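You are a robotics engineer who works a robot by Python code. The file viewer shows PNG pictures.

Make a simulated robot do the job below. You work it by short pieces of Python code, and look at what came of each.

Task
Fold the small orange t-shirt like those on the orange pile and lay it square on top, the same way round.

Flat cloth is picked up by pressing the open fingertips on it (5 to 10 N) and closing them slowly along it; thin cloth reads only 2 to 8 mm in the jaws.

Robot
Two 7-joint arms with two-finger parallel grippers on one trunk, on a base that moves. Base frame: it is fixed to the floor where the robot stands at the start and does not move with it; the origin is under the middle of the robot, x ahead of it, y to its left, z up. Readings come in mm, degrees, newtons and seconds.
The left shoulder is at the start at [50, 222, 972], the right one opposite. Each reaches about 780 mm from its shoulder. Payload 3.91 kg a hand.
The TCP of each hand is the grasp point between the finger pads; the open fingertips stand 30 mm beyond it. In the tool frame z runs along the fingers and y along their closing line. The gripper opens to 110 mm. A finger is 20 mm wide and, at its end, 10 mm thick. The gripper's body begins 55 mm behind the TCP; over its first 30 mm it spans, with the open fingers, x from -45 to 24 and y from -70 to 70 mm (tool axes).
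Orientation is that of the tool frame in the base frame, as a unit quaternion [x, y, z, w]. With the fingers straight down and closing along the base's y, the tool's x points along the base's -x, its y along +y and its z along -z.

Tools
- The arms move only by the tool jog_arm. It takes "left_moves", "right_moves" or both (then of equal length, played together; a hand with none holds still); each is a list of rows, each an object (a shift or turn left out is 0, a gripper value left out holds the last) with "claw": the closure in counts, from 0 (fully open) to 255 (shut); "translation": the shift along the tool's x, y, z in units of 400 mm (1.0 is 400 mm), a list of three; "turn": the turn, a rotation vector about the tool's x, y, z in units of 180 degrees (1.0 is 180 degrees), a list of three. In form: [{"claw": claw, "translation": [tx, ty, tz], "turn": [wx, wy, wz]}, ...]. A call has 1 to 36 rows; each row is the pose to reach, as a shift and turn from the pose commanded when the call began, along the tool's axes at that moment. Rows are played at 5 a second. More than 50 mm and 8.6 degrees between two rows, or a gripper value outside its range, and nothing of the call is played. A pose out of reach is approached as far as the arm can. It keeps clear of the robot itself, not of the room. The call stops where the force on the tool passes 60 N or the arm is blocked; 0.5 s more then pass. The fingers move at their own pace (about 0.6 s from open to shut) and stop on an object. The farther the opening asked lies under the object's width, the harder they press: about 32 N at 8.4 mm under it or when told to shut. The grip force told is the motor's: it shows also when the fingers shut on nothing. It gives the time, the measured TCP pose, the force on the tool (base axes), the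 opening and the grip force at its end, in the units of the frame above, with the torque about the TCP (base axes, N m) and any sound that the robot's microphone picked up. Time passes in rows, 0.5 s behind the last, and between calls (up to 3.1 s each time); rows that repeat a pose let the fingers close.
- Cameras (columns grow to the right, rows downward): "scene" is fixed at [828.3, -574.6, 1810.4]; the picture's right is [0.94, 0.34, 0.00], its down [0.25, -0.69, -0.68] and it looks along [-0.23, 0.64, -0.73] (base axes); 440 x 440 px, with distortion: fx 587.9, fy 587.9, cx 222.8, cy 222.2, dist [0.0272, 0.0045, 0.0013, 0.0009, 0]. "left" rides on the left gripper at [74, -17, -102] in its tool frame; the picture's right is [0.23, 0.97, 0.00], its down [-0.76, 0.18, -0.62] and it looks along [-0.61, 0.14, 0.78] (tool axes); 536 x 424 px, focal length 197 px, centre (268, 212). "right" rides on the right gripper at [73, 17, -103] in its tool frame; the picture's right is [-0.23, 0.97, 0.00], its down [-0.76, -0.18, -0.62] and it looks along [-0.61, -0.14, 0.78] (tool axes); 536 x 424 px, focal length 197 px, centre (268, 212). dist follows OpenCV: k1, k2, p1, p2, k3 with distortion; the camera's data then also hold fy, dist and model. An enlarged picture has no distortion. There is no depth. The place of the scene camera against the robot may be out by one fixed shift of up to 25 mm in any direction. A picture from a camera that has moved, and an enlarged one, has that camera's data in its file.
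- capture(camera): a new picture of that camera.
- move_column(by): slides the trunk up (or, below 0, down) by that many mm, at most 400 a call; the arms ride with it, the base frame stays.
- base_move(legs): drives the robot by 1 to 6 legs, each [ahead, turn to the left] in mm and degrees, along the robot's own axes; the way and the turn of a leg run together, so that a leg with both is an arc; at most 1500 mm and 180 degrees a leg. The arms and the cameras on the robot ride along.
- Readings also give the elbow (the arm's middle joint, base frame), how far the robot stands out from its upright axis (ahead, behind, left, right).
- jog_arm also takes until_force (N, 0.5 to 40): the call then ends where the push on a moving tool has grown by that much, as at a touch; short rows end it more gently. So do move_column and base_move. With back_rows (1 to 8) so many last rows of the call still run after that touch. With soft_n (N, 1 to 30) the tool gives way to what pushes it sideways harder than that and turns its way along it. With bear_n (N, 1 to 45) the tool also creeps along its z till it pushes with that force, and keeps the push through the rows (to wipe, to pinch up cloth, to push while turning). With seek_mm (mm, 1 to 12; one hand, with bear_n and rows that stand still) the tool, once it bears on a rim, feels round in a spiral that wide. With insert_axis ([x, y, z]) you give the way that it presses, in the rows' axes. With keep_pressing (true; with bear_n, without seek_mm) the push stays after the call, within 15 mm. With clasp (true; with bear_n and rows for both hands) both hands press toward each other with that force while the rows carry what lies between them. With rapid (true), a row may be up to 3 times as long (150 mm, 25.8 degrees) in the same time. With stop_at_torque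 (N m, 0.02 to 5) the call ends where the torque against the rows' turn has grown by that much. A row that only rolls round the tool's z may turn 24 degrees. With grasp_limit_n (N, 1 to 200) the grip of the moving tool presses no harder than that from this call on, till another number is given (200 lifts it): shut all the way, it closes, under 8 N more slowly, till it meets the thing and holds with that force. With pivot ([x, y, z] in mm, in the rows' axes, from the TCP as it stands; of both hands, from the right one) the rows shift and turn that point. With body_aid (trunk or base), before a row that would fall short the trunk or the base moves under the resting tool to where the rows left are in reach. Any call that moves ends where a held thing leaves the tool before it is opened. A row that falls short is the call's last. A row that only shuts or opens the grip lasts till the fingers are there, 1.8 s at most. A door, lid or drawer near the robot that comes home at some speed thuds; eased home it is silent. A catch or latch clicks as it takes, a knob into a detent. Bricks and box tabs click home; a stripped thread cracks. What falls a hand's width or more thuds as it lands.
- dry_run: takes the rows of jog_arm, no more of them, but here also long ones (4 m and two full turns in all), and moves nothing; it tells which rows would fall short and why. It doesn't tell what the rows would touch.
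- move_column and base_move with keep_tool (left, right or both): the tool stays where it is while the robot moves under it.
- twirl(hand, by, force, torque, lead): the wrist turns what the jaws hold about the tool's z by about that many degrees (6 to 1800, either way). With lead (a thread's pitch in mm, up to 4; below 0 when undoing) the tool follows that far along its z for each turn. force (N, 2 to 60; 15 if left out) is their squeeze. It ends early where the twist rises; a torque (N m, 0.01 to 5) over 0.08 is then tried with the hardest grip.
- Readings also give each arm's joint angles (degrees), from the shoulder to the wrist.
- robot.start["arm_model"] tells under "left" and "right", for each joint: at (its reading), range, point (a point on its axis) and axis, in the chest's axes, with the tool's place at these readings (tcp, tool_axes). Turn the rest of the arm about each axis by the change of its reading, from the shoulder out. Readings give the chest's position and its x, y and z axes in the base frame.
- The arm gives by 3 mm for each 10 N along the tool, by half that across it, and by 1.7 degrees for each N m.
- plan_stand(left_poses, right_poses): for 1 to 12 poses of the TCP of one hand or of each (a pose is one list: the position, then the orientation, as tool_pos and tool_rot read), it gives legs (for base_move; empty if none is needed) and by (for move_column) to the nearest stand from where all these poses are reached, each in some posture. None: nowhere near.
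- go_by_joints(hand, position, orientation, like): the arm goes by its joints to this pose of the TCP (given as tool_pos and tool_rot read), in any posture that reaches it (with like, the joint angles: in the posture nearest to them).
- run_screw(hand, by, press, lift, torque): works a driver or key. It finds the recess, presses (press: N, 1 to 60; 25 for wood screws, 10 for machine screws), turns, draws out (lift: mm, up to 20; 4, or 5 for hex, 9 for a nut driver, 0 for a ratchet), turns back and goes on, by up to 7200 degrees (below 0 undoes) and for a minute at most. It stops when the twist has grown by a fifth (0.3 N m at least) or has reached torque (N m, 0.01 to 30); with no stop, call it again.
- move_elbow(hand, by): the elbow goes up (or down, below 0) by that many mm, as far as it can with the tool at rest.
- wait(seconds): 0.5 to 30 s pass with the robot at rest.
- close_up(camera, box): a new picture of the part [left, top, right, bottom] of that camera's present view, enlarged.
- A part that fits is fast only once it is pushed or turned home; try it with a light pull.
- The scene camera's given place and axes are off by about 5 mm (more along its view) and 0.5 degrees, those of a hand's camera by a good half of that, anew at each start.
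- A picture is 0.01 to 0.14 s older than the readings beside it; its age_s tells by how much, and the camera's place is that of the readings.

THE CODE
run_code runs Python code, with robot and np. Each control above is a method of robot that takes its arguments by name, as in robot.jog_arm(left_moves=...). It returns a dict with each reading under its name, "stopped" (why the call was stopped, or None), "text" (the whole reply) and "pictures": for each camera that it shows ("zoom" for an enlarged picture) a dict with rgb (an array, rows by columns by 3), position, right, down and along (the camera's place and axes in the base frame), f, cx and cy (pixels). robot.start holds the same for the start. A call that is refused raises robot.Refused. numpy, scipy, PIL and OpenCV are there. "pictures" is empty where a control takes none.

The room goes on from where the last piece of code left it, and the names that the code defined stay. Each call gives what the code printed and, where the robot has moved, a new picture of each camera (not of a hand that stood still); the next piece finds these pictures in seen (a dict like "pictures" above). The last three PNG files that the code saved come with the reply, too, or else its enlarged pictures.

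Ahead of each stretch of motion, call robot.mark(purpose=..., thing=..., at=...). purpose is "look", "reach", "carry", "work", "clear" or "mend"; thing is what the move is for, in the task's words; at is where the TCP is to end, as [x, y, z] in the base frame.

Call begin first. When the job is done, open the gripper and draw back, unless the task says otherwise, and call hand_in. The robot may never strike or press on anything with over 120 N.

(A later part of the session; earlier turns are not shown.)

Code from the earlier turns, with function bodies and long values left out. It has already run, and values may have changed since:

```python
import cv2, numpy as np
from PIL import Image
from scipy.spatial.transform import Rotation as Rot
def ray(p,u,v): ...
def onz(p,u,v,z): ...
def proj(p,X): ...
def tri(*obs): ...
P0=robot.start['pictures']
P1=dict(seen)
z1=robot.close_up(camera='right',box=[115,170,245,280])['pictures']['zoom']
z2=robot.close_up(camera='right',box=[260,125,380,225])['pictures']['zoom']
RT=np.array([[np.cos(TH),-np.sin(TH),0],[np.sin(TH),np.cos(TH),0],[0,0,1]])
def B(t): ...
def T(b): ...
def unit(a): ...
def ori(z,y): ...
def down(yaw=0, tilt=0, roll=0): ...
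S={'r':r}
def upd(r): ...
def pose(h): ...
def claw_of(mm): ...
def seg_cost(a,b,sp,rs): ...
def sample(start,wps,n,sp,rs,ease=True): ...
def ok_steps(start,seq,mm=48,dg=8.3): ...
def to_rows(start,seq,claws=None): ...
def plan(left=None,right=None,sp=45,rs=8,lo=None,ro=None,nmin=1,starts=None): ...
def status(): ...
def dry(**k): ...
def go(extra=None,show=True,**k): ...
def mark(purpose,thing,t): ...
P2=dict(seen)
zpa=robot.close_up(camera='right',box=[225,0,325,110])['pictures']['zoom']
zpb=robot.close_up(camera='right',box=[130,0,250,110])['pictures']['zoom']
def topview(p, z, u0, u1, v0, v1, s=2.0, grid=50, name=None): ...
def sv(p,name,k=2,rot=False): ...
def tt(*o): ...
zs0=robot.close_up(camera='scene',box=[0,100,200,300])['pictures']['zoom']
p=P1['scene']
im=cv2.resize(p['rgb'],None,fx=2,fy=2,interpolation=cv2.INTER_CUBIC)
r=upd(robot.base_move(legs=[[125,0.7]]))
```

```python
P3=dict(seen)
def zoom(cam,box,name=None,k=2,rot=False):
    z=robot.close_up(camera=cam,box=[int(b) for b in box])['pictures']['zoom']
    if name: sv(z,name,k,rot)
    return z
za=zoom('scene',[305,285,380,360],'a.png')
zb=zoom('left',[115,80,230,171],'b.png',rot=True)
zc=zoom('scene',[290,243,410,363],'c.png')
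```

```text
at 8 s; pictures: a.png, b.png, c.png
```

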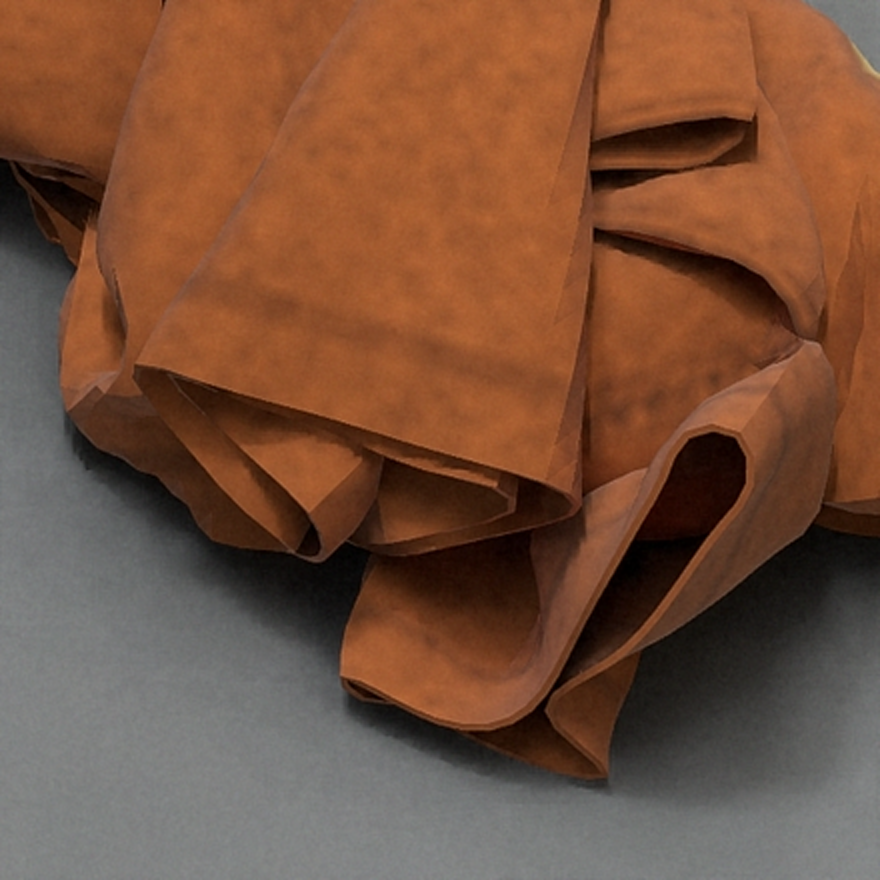

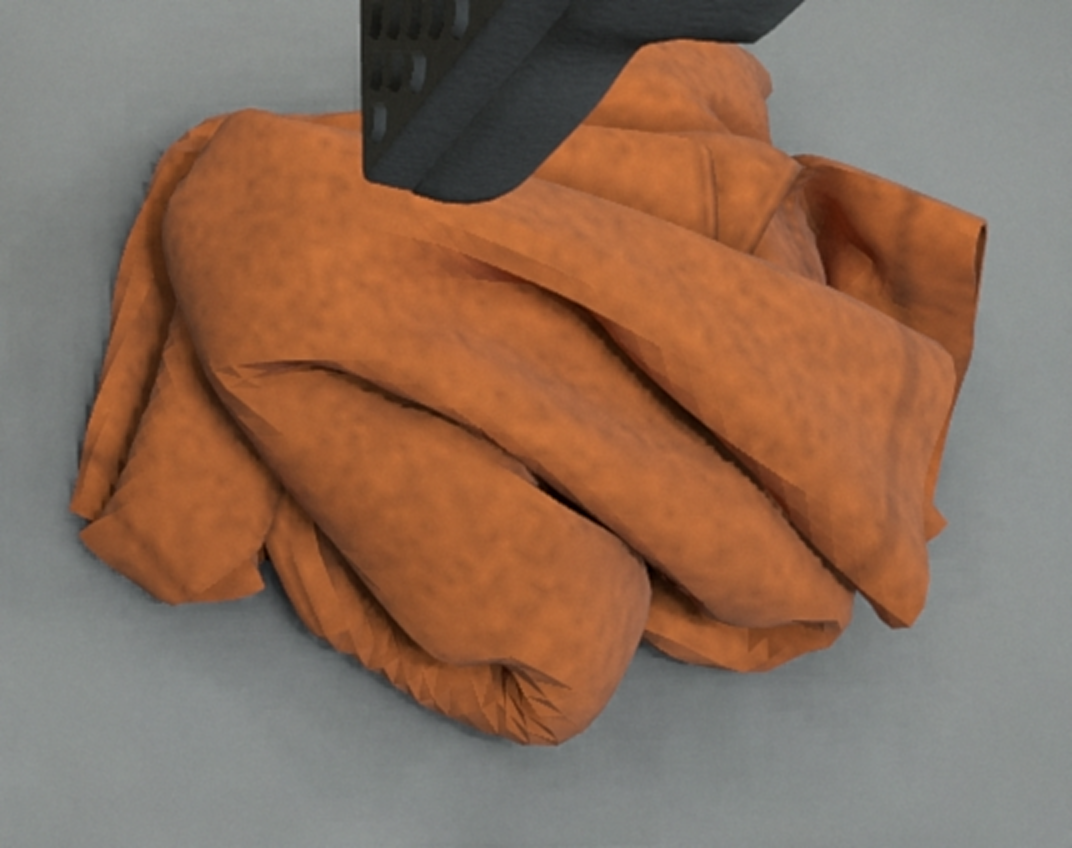

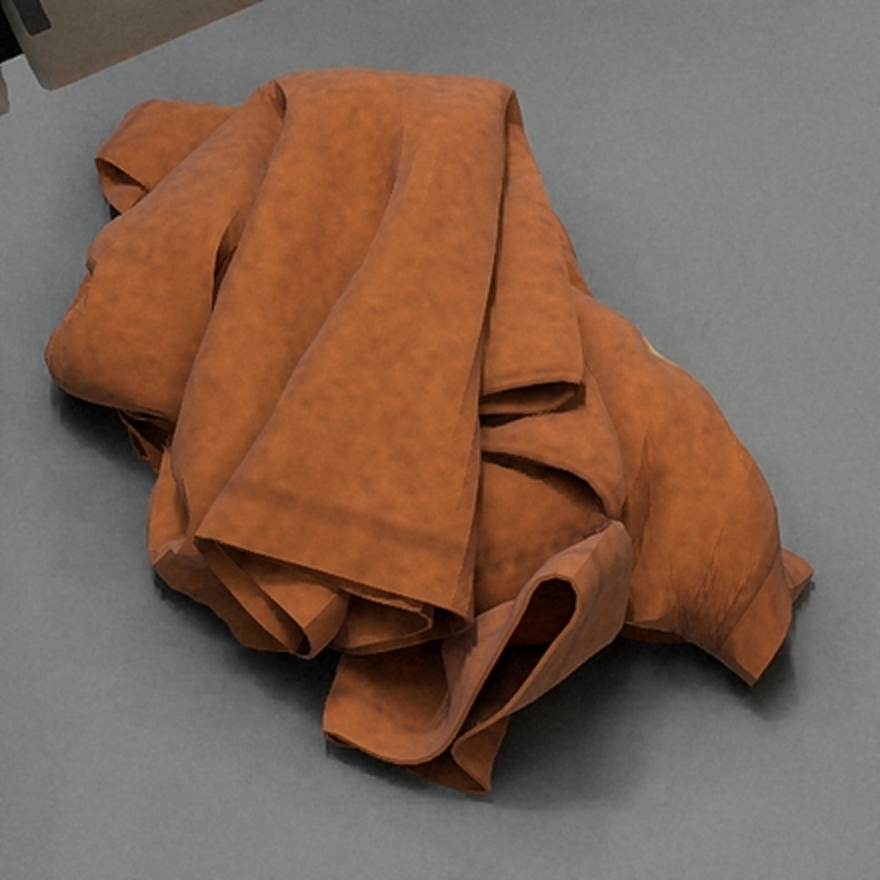

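```python
from scipy.optimize import least_squares
AM=robot.start['arm_model']
def fk(h,q,full=False):
    m=AM[h];R=np.eye(3);t=np.zeros(3);pts=[]
    for i in range(7):
        a=unit(m['axis'][i]);p=np.array(m['point'][i]);pts.append(R@p+t)
        Ri=Rot.from_rotvec(a*np.radians(q[i]-m['at'][i])).as_matrix()
        t=t+R@(p-Ri@p);R=R@Ri
    r=S['r'];C=np.array(r['chest axes']).T;c=np.array(r['chest position'])+RT@S.get('shift',np.zeros(3))
    P=T(c+C@(R@np.array(m['tcp'])+t));Q=RT.T@C@R@np.array(m['tool_axes']).T
    if full: return P,Q,[T(c+C@x) for x in pts]
    return P,Q
def ik(h,p,R,q0=None,w=0.02):
    m=AM[h];rg=np.array(m['range']);q0=np.array(S['r'][h+'_joint angles'] if q0 is None else q0,float)
    def f(q):
        P,Q=fk(h,q);return np.r_[P-p,Rot.from_matrix(Q.T@R).as_rotvec()*300,(q-q0)*w]
    s=least_squares(f,np.clip(q0,rg[:,0]+4,rg[:,1]-4),bounds=(rg[:,0]+3,rg[:,1]-3))
    return s.x,float(np.linalg.norm(s.fun[:6]))
for h in ('left','right'):
    print(fk(h,S['r'][h+'_joint angles'])[0],pose(h)[0])
def fz(p): return p
print('sleeve A',tt((za,345/2,685/2),(z2,88,232)))
print('sleeve B',tt((za,605/2,778/2),(z2,86,288)))
print('sleeve C',tt((za,715/2,428/2),(z2,127,359)),tt((za,715/2,428/2),(zb,536-985/2,424-220/2)))
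print('hem corner',tt((za,752/2,120/2),(zb,536-700/2,424-140/2)),tt((z2,234,345),(zb,536-700/2,424-140/2)))
print('top hem',tt((za,135/2,365/2),(z2,133,195)),tt((za,580/2,490/2),(z2,121,303)))
print('left feat',tt((z2,445,67),(zb,536-80/2,424-530/2)),tt((z2,403,59),(zb,536-170/2,424-602/2)))
for h,p,R in (('right',[300,-135,830],down(-90)),('right',[300,-135,830],down(90)),('right',[300,-135,830],down(0)),('left',[210,55,830],down(0)),('left',[210,55,830],down(-45))):
    q,e=ik(h,np.array(p),R);print(h,q,e,fk(h,q,True)[2][3])
    if h=='right':
        q,e=ik(h,np.array(p),R,q0=[100,50,-100,70,100,-80,-30]);print('  flip',q,e,fk(h,q,True)[2][3])
```

```text
[ 159.6  184.  1220.2] [ 159.7  183.8 1220.2]
[ 396.7 -333.3 1279.5] [ 396.6 -333.1 1280.1]
sleeve A (array([ 270. , -126.5,  821.1]), [3.8, 3.8])
sleeve B (array([ 312.6, -136.5,  816.2]), [3.9, 3.9])
sleeve C (array([ 319.1, -116.3,  888.4]), [3.8, 3.8]) (array([ 321.2, -111.9,  885.8]), [1.4, 1.4])
hem corner (array([329.9, -48.7, 882.3]), [2.8, 2.8]) (array([334.2, -55.3, 869.5]), [0.3, 0.3])
top hem (array([231.1, -95.3, 861.4]), [3.7, 3.7]) (array([ 300.8, -113.2,  861. ]), [5.9, 5.9])
left feat (array([220.2,  82.2, 806.9]), [0.1, 0.1]) (array([208.6,  59. , 809.5]), [0.6, 0.6])
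right [ 110.5   10.1 -144.    85.1  -55.9   46.4  -39. ] 0.02200101197995902 [ 150.9 -292.7 1210.4]
  flip [  87.2   25.7 -105.4   85.1   88.8  -73.3  150. ] 0.02664032825644144 [ 145.  -363.9 1103.2]
right [ 112.4   11.6 -144.   106.8  -98.1   37.6 -169. ] 94.60724485603947 [ 146.8 -300.3 1219. ]
  flip [  87.8   25.5 -106.3   85.1   89.5  -72.6  -29.9] 0.0025555304785875722 [ 145.4 -363.1 1106. ]
right [ 101.8   18.8 -128.1   85.1  -73.5   57.8 -122.2] 0.00875908134490379 [ 152.2 -333.4 1168.7]
  flip [  87.6   25.6 -106.    85.1   89.3  -72.8   60.1] 0.014345676381366537 [ 145.3 -363.4 1105.1]
left [ 107.1   19.2 -131.1  106.5   97.9  -52.3   78.4] 0.013523444143850321 [ 144.5  275.9 1193.8]
left [ 105.7   20.4 -129.2  106.5   96.5  -54.1   33.7] 0.008442218624755467 [ 144.6  281.3 1186.9]
at 8 s; pictures: none, as the robot has not moved
```

```python
L=[([205,75,935],down(0))];R_=[([315,-185,960],down(-90,-30))]
dry(left=L,right=R_)
mark('reach','sleeves of the small orange t-shirt',R_[-1][0])
r=go(left=L,right=R_,lo=80,ro=70)
def zoomat(cam,t,half,name=None,k=2,rot=False):
    p=robot.capture(camera=cam)['pictures'][cam];H,W=p['rgb'].shape[:2]
    c=proj(p,B(t))[0];hw=half;hh=half*H/W
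    x0=np.clip(c[0]-hw,0,W-2*hw);y0=np.clip(c[1]-hh,0,H-2*hh)
    return zoom(cam,[x0,y0,x0+2*hw,y0+2*hh],name,k,rot)
zl=zoomat('left',[230,50,820],110,'a.png',rot=True)
zr=zoomat('right',[310,-100,850],130,'b.png')
```

```text
13 rows; every row is in reach
t 11.6 stopped None base [-182.5  -30. ] 13.6 chest z 1122.4
left [205.6  75.1 934.3] z [-0.0, 0.0, -1.0] y [-0.0, 1.0, 0.0] open 80.0 grip 0.0 F [-1.3, 3.1, 0.0] 
   q [121.2, 27.1, -126.3, 112.8, 110.2, -62.1, 71.8] elbow [ 107.   312.7 1254. ]
right [ 315.5 -185.4  959.8] z [0.0, 0.5, -0.86] y [1.0, -0.0, 0.0] open 70.0 grip 0.1 F [0.1, 0.1, 1.4] 
   q [113.7, 41.8, -125.3, 88.7, -43.0, 55.9, -64.0] elbow [  88.1 -438.7 1205. ]
at 12 s; pictures: scene, right, left, a.png, b.png
```

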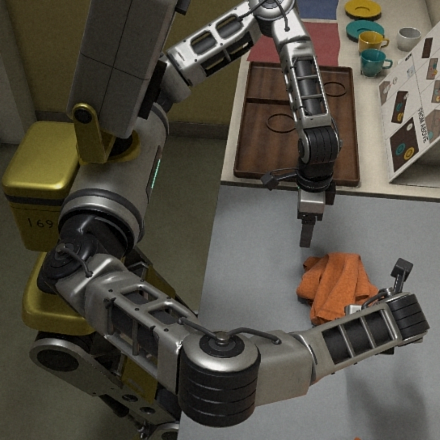

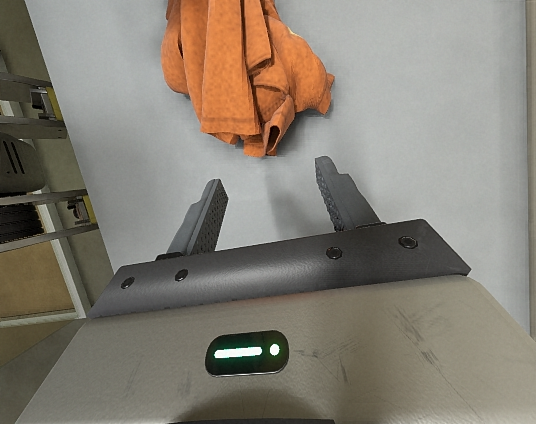

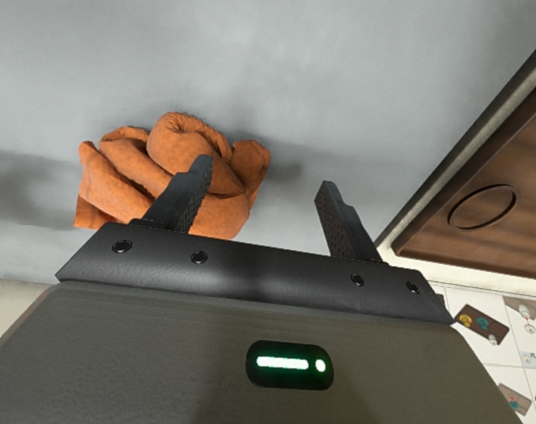

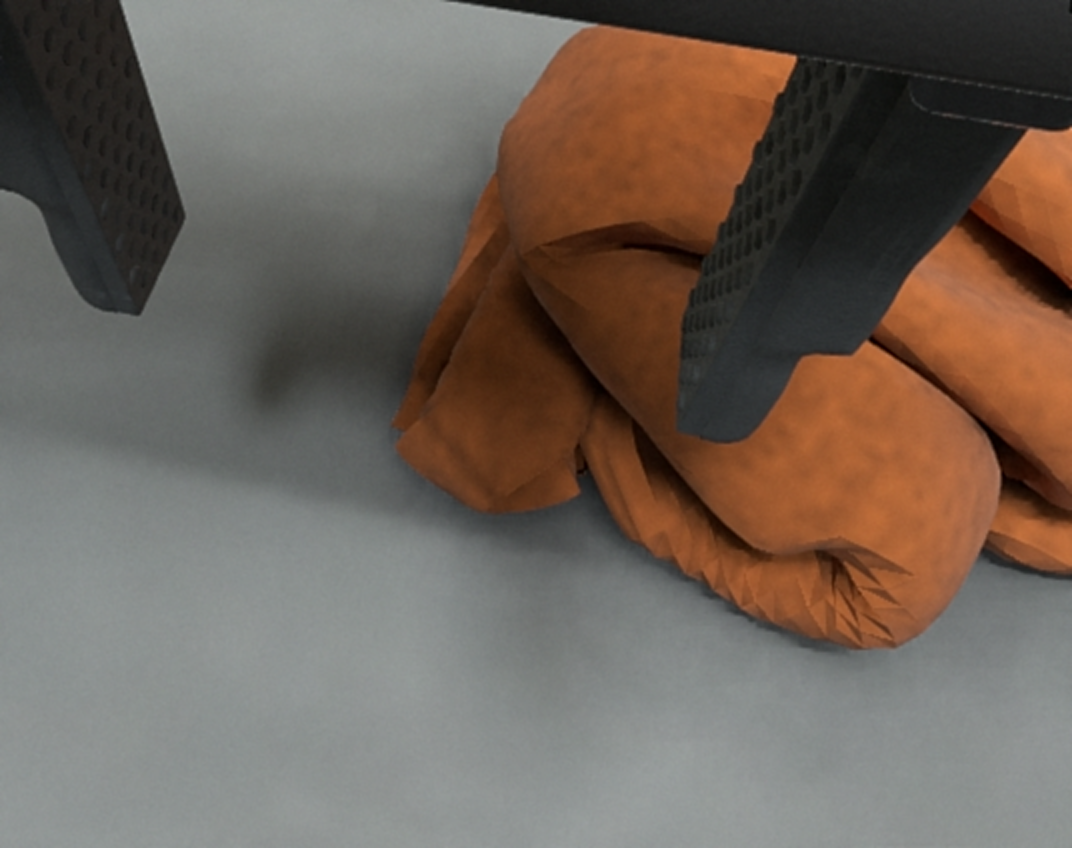

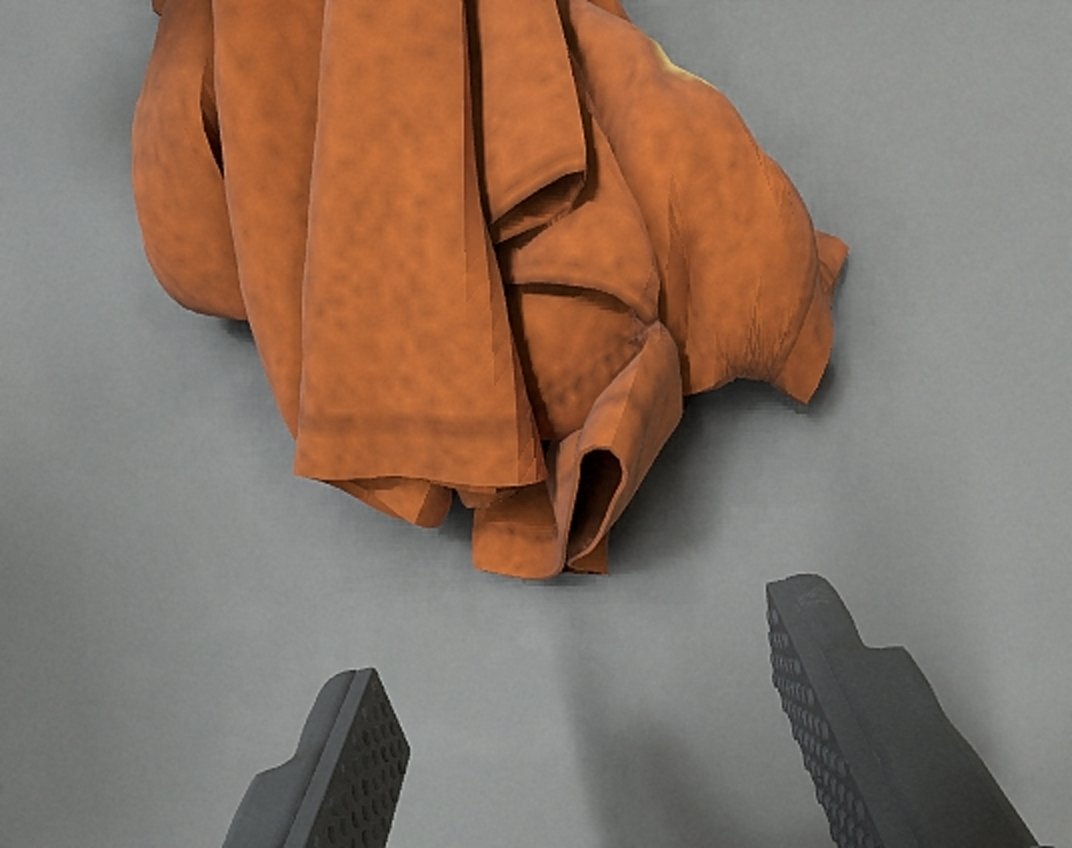

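```python
topview(zl,812,150,330,-40,140,s=4,grid=20,name='a.png')
topview(zr,815,200,420,-180,20,s=4,grid=20,name='b.png')
print(tt((zr,474/2,570/2),(za,345/2,685/2)),tt((zr,608/2,573/2),(za,605/2,778/2)),tt((zr,474/2,570/2),(z2,88,232)),tt((zr,608/2,573/2),(z2,86,288)))
print('underarm',tt((zr,655/2,322/2),(za,803/2,340/2)))
print('left tip',tt((zl,536-397/2,424-448/2),(z2,445,67)),tt((zl,536-578/2,424-492/2),(zb,536-262/2,424-588/2)))
```

```text
(array([ 275.4, -127.3,  822.6]), [3.3, 3.3]) (array([ 317.5, -137.8,  820.8]), [2.8, 2.8]) (array([ 274.5, -128. ,  806.9]), [1.3, 1.3]) (array([ 318.6, -138.2,  801.5]), [1.7, 1.7])
underarm (array([341.1, -92.7, 882.9]), [3.5, 3.5])
left tip (array([220.2,  81.9, 807.8]), [0.3, 0.3]) (array([215.1,  38.5, 818.5]), [0.9, 0.9])
at 12 s; pictures: a.png, b.png
```

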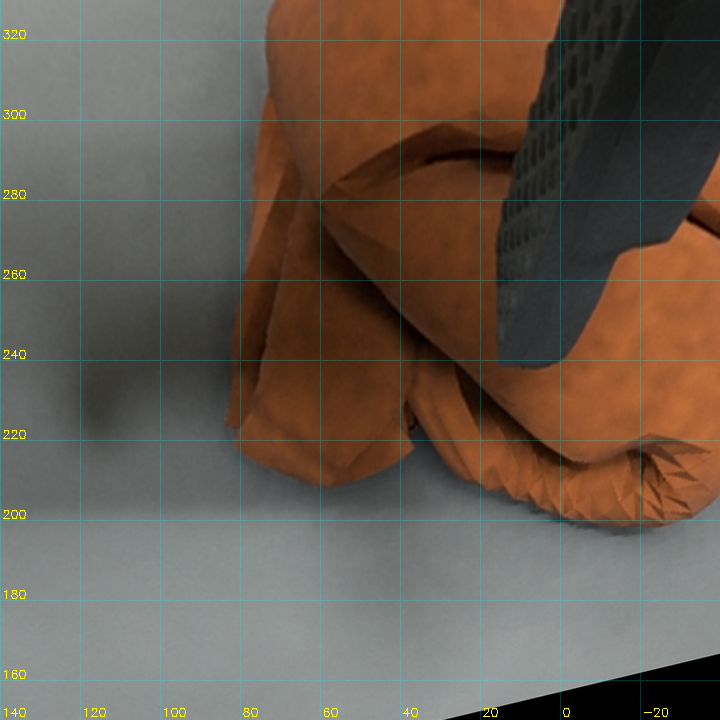

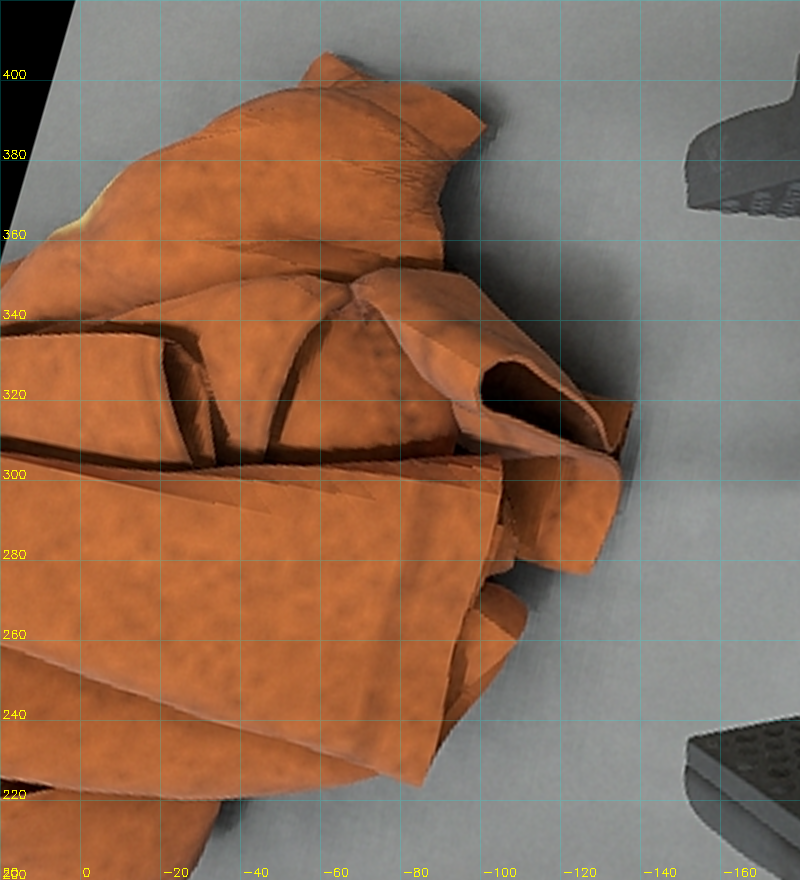

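```python
def tip(t,R): return (np.array(t,float)-30*R[:,2],R)
RL=down(-25);RR=down(-90,-30)
L=[tip([222,66,860],RL),tip([224,64,808],RL)]
R_=[tip([298,-150,860],RR),tip([298,-123,813],RR)]
mark('reach','sleeves of the small orange t-shirt',R_[-1][0])
r=go(left=L,right=R_,lo=62,ro=64,sp=30)
zl=zoomat('left',[224,64,810],120,'a.png',rot=True)
zr=zoomat('right',[298,-120,820],130,'b.png')
```

```text
t 13.4 stopped None base [-182.5  -30. ] 13.6 chest z 1121.4
left [224.3  64.2 838.1] z [0.0, 0.0, -1.0] y [0.43, 0.9, 0.0] open 63.0 grip 0.0 F [-0.5, 2.9, 1.8] 
   q [105.3, 22.9, -127.2, 104.9, 97.0, -56.8, 49.9] elbow [ 141.4  293.1 1184. ]
right [ 298.2 -137.7  838.6] z [0.0, 0.5, -0.87] y [1.0, -0.0, 0.0] open 64.0 grip 0.0 F [0.2, -0.7, 1.8] 
   q [99.3, 34.6, -127.2, 89.2, -49.5, 39.0, -61.5] elbow [ 122.2 -407.8 1150. ]
at 13 s; pictures: scene, right, left, a.png, b.png
```

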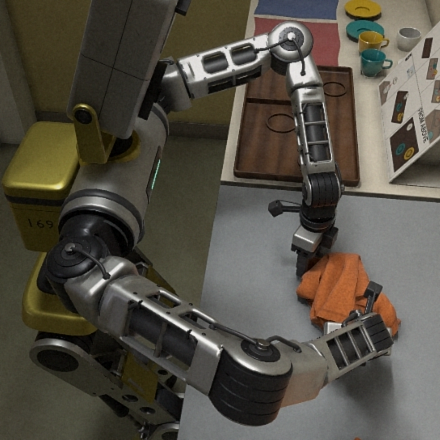

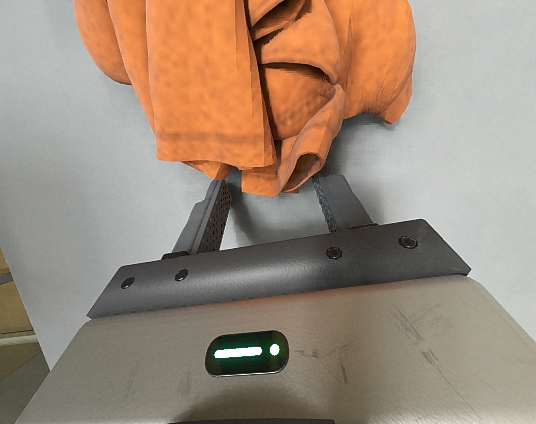

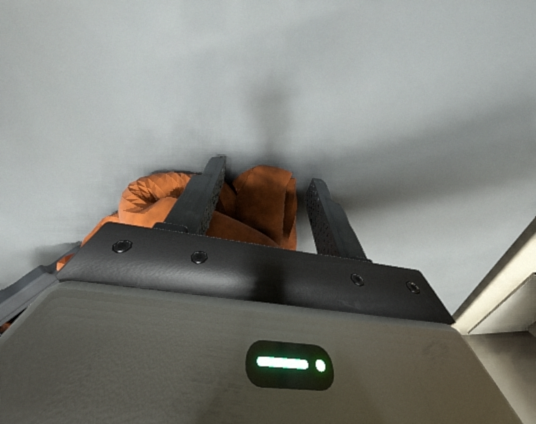

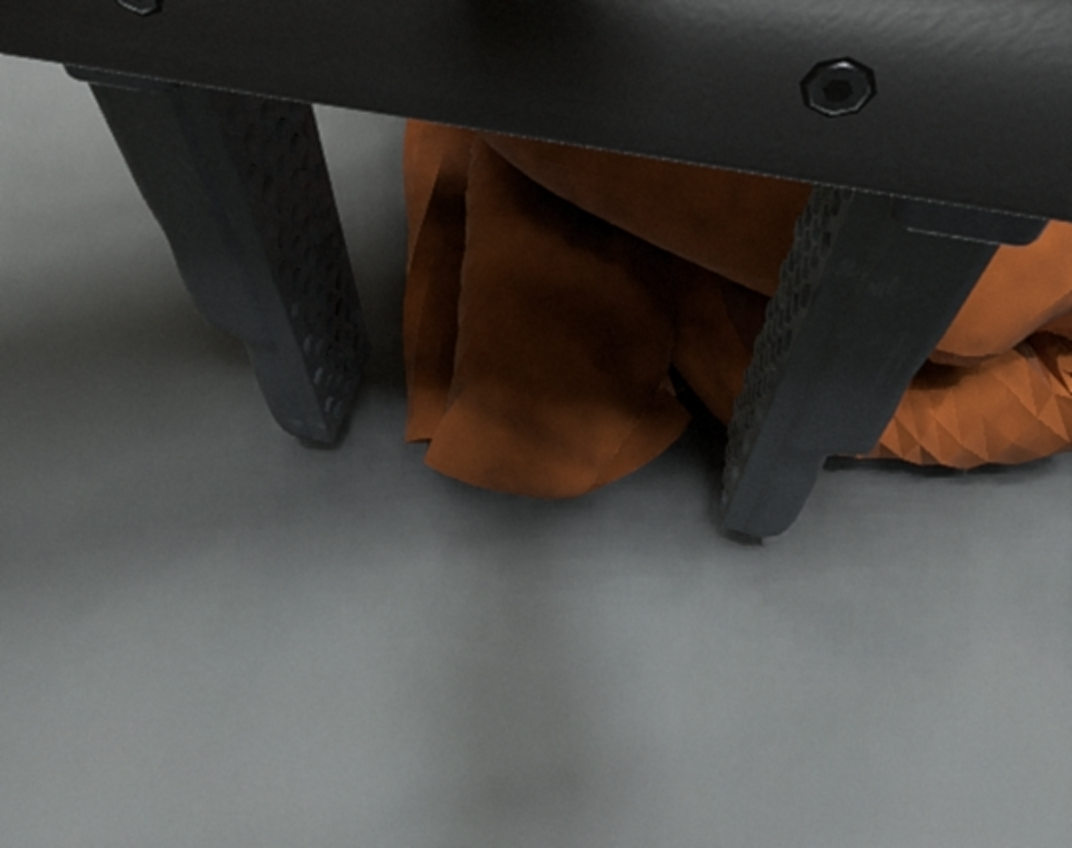

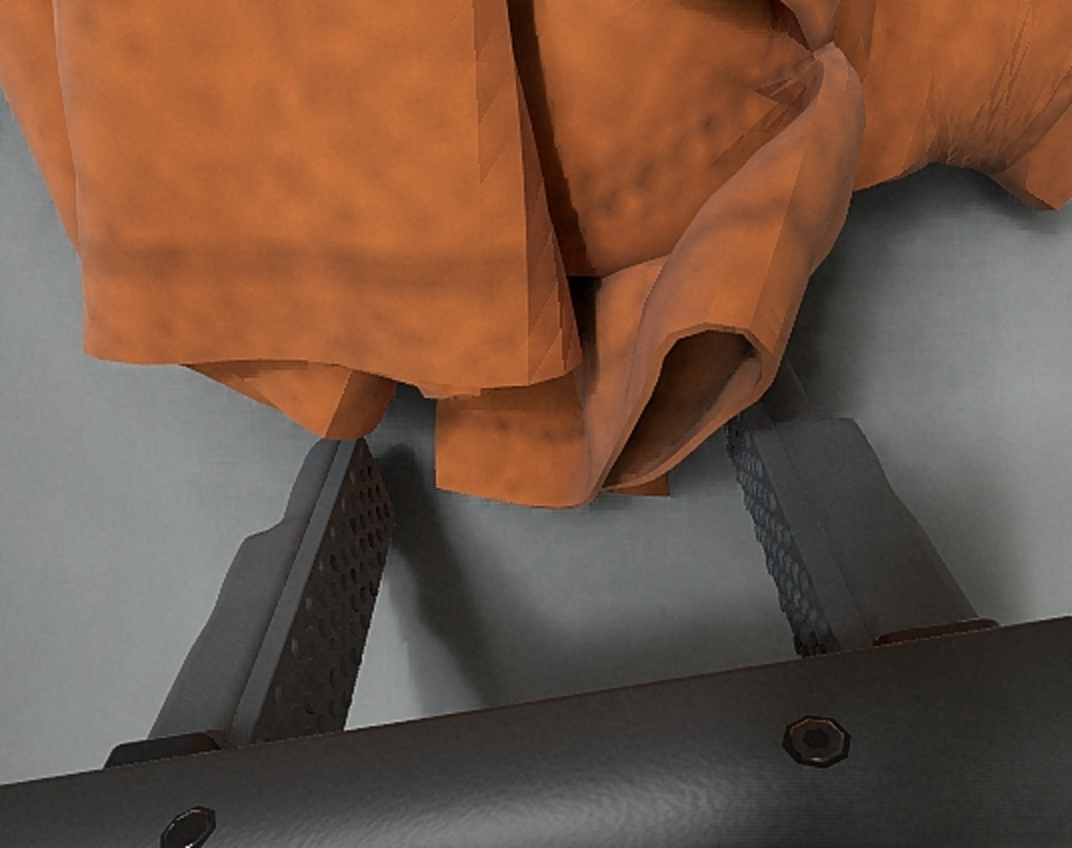

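```python
def pinch(hands,bear=6,pre=3,nclose=6,shift={}):
    m={}
    for h in hands:
        p,R=pose(h);d=R.T@np.array(shift.get(h,[0,0,0]),float)/400
        c0=claw_of(S['r'][h+'_opening'])
        rows=[{'translation':[float(x) for x in d],'claw':c0} for i in range(pre)]
        rows+=[{'translation':[float(x) for x in d],'claw':int(round(c0+(255-c0)*(i+1)/nclose))} for i in range(nclose)]
        rows+=[dict(rows[-1])]
        m[h+'_moves']=rows
    r=upd(robot.jog_arm(**m,bear_n=bear));status();return r
mark('reach','sleeves of the small orange t-shirt',[298,-130,834])
r=pinch(['left','right'],bear=5,shift={'left':[4,-1,0],'right':[0,4,0]})
print(r['text'][-400:])
zl=zoomat('left',[224,64,810],120,'a.png',rot=True)
zr=zoomat('right',[298,-120,820],130,'b.png')
```

```text
t 21.8 stopped None base [-182.5  -30. ] 13.6 chest z 1121.5
left [227.4  63.  830.2] z [0.01, -0.0, -1.0] y [0.43, 0.9, 0.0] open 4.6 grip 32.1 F [-0.4, 2.8, 6.6] 
   q [103.8, 22.4, -127.2, 103.4, 96.4, -56.3, 49.5] elbow [ 144.   291.4 1177. ]
right [ 297.7 -128.7  830.9] z [0.0, 0.5, -0.87] y [1.0, -0.0, 0.0] open 4.3 grip 31.8 F [-0.9, -2.8, 5.8] 
   q [98.3, 32.8, -127.3, 88.5, -50.4, 37.8, -60.2] elbow [ 128.2 -400.  1147. ]
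 -232.0, 1147.0]
left joints allow a turn about the tool's z of: [220.0, -130.0]
right joints allow a turn about the tool's z of: [250.0, -120.0]
trunk travel left (down, up): [-364.0, 118.0]
robot x, y, heading: [358.5, 55.2, 13.6]
stands out: [530.0, 290.0, 390.0, 440.0]
chest position: [359.5, 54.4, 1121.5]
chest axes: [[0.9718, 0.236, 0.0008], [-0.236, 0.9718, 0.0001], [-0.0007, -0.0003, 1.0]]
at 22 s; pictures: scene, right, left, a.png, b.png
```

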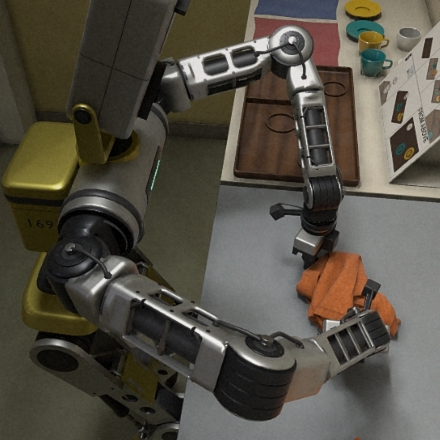

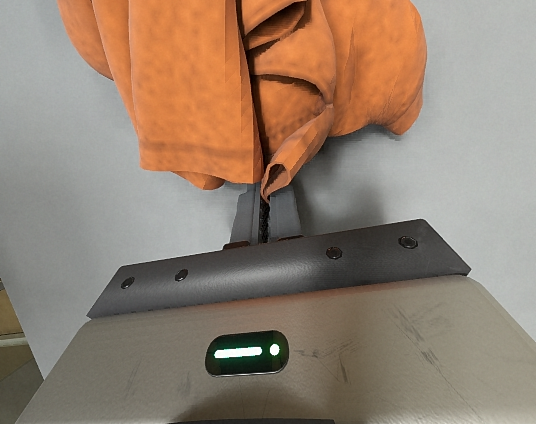

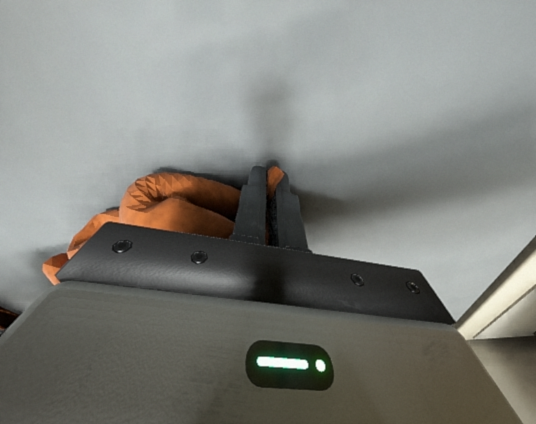

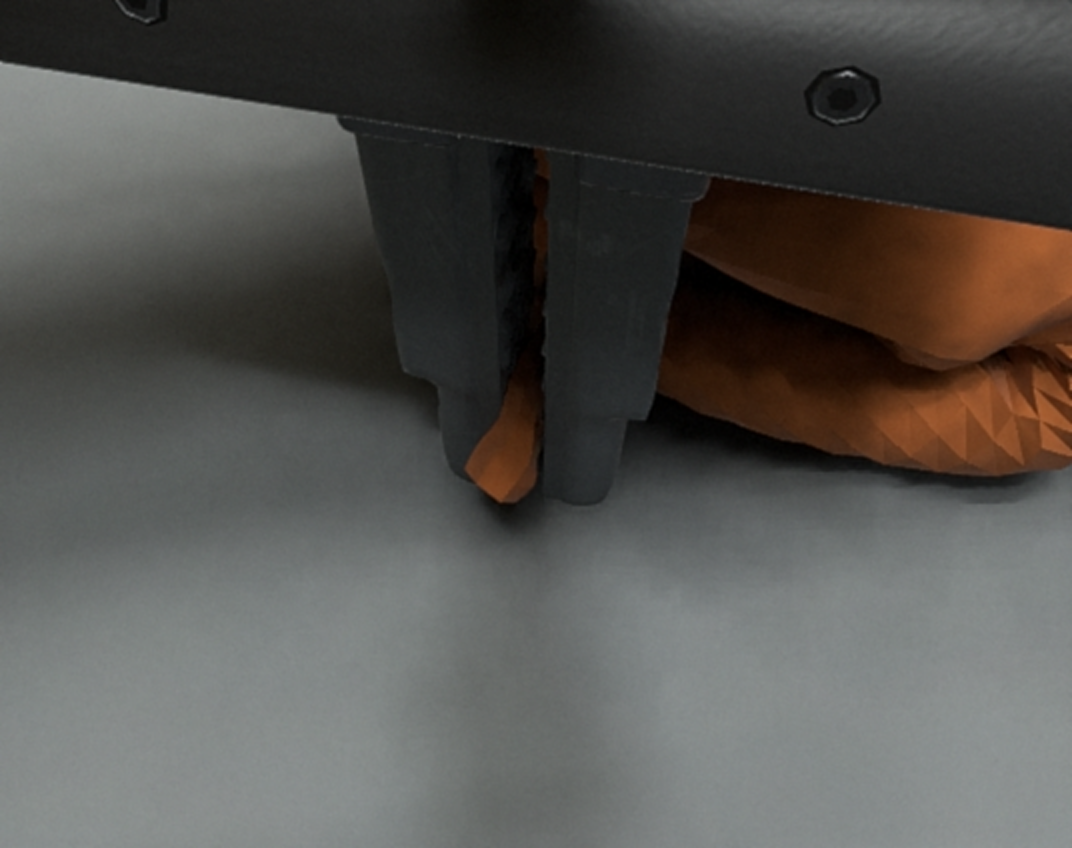

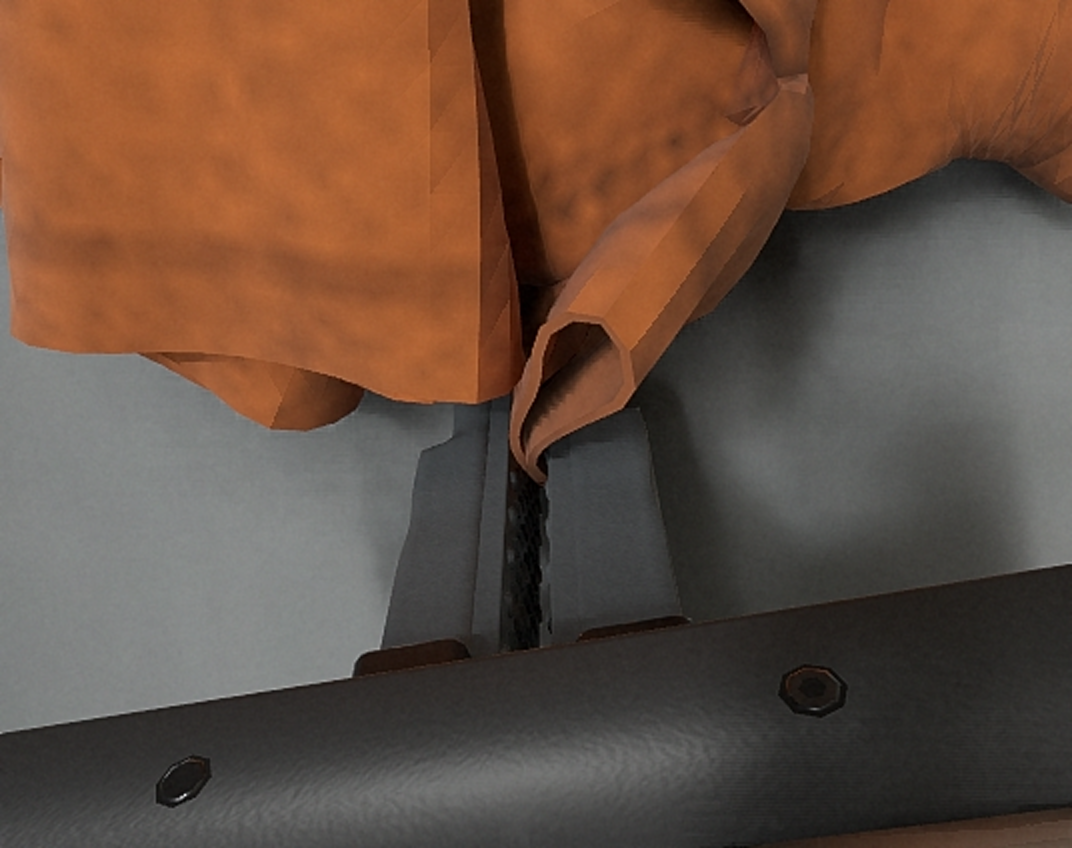

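```python
L=[([225,75,900],down(-35)),([230,125,1180],down(-75,10))];R_=[([298,-140,900],RR),([280,-165,1180],RR)]
dry(left=L,right=R_)
mark('work','small orange t-shirt',R_[-1][0])
r=go(left=L,right=R_,sp=35)
```

```text
10 rows; every row is in reach
t 25.3 stopped None base [-182.5  -30. ] 13.6 chest z 1121.6
left [ 231.9  124.9 1178.4] z [0.04, -0.17, -0.98] y [0.97, 0.26, -0.01] open 4.4 grip 31.8 F [0.1, 2.8, -0.2] 
   q [132.2, 40.3, -100.8, 92.8, 126.9, -95.8, -20.3] elbow [  47.5  369.1 1280. ]
right [ 283.  -166.1 1177.3] z [0.0, 0.5, -0.86] y [1.0, -0.0, 0.0] open 4.3 grip 32.5 F [-0.8, 0.4, 1.3] 
   q [133.4, 38.8, -114.3, 81.9, -34.9, 80.6, -51.3] elbow [  52.3 -424.9 1283. ]
at 26 s; pictures: scene, right, left
```

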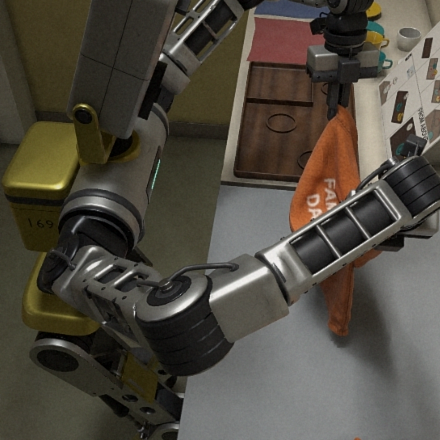

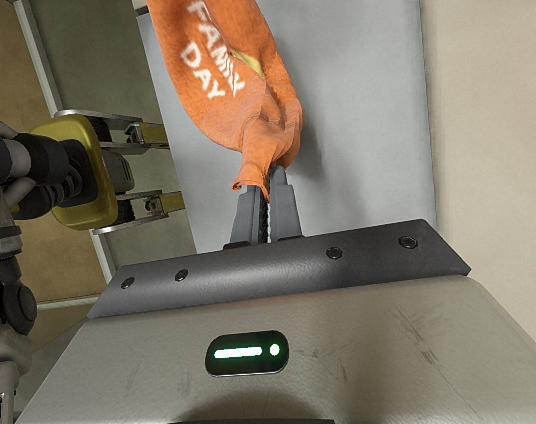

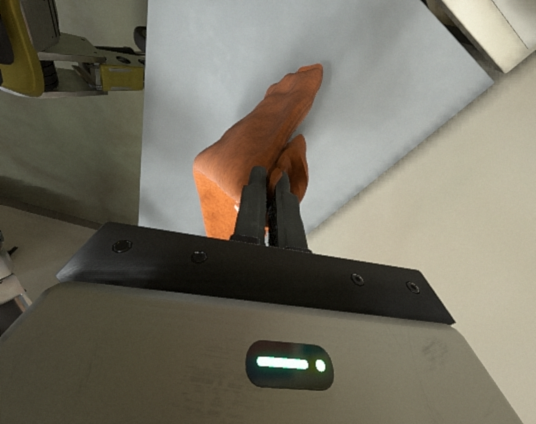

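```python
a=zoom('scene',[210,90,440,350],'a.png')
b=zoom('right',[110,0,380,214],'b.png')
c=zoom('left',[140,50,390,248],'c.png')
```

```text
at 27 s; pictures: a.png, b.png, c.png
```

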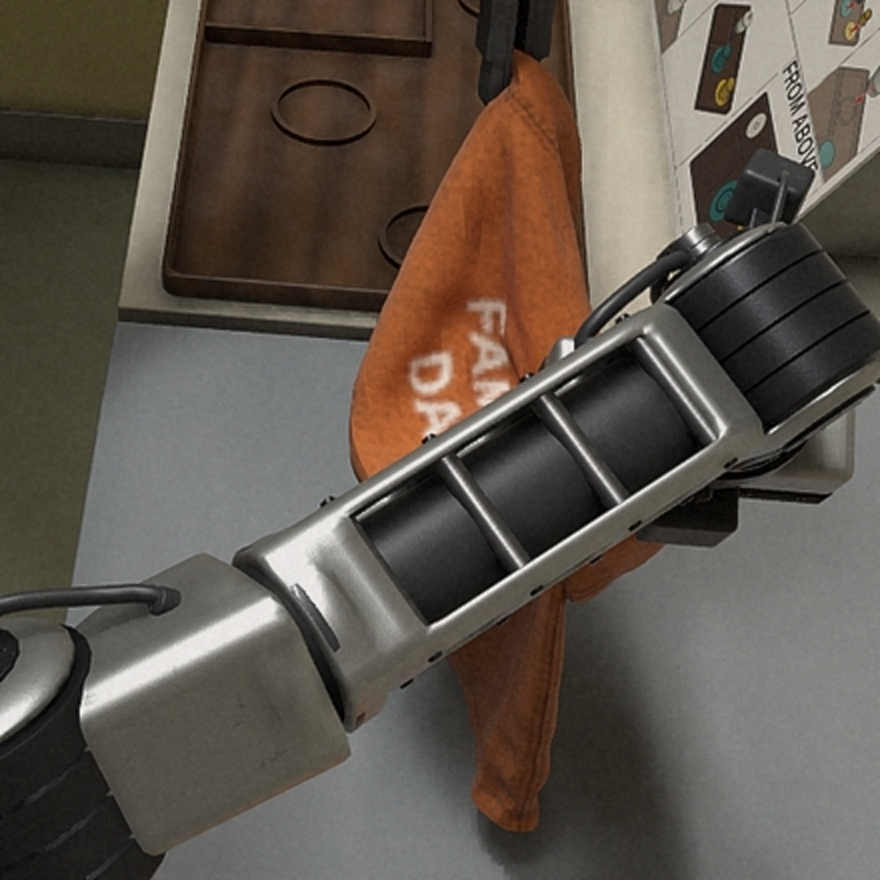

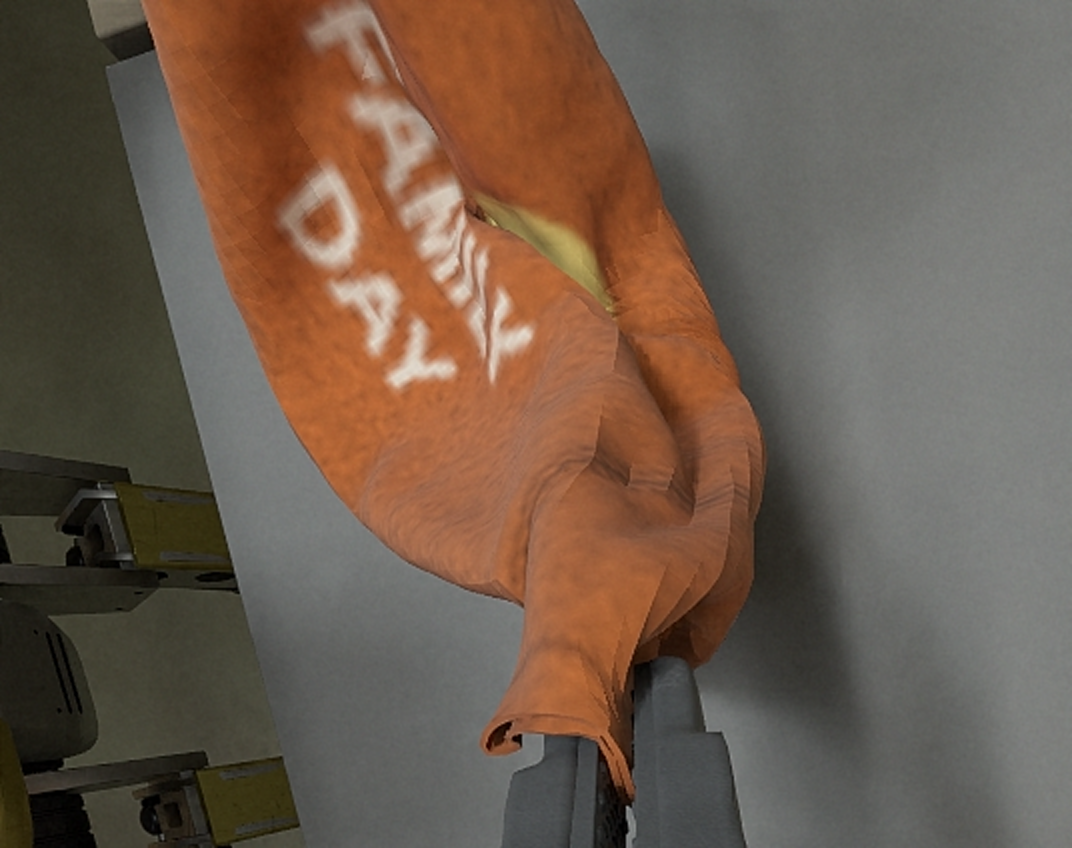

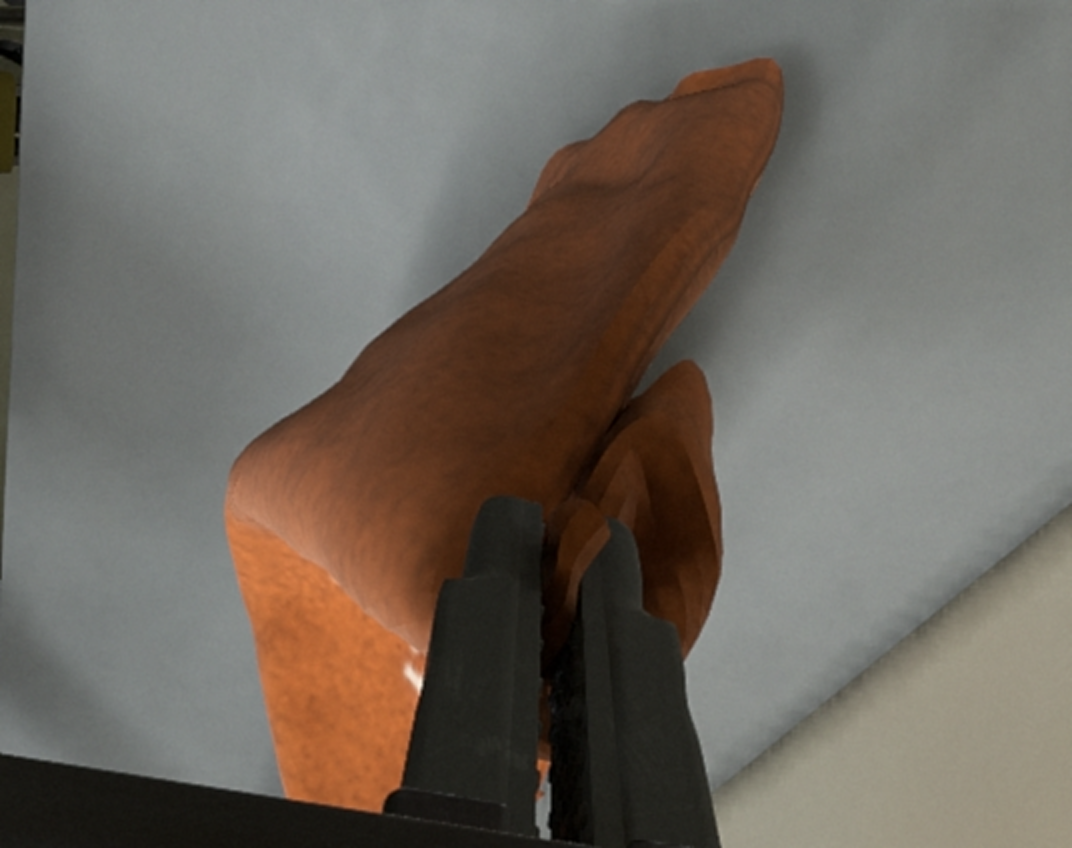

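```python
L=[([230,215,1300],down(-85,25))];R_=[([250,-235,1300],down(-90,-40))]
dry(left=L,right=R_)
mark('work','small orange t-shirt',R_[-1][0])
r=go(left=L,right=R_,sp=25,rs=5)
```

```text
4 rows; every row is in reach
t 28.9 stopped None base [-182.5  -30. ] 13.6 chest z 1122.5
left [ 229.5  214.3 1300.4] z [0.04, -0.41, -0.91] y [1.0, 0.08, 0.0] open 4.4 grip 31.7 F [-0.5, 1.9, -2.2] 
   q [136.1, 44.6, -92.5, 67.7, 134.0, -113.0, -43.6] elbow [  25.   386.9 1285. ]
right [ 250.3 -235.  1300.9] z [-0.0, 0.64, -0.77] y [1.0, -0.0, -0.01] open 4.3 grip 31.7 F [-0.1, 0.0, 1.3] 
   q [140.6, 43.5, -108.7, 66.8, -26.5, 98.6, -52.5] elbow [  20.  -443.9 1295. ]
at 29 s; pictures: scene, right, left
```

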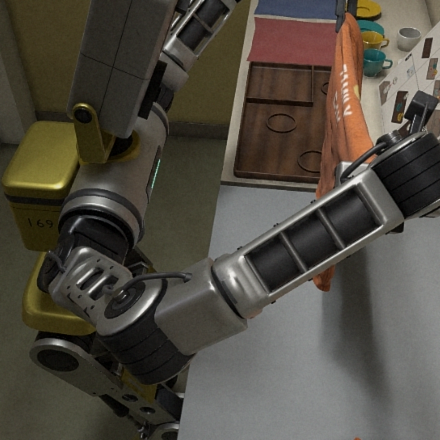

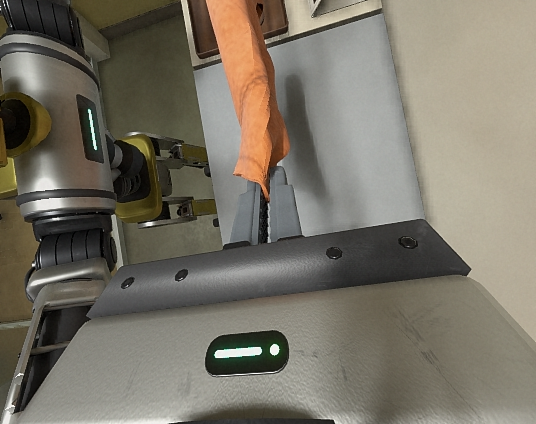

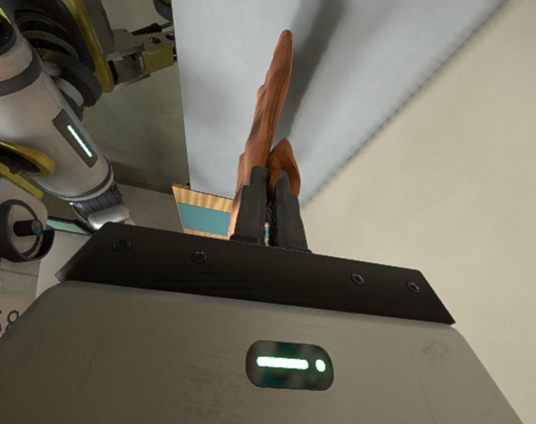

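```python
a=zoom('scene',[260,0,440,180],'a.png')
b=zoom('scene',[260,140,440,320],'b.png')
c=zoom('left',[140,20,410,234],'c.png')
print(tt((seen['scene'],327,291),(seen['left'],287,30)))
```

```text
(array([268.9,  90.8, 701.5]), [7.5, 7.5])
at 34 s; pictures: a.png, b.png, c.png
```

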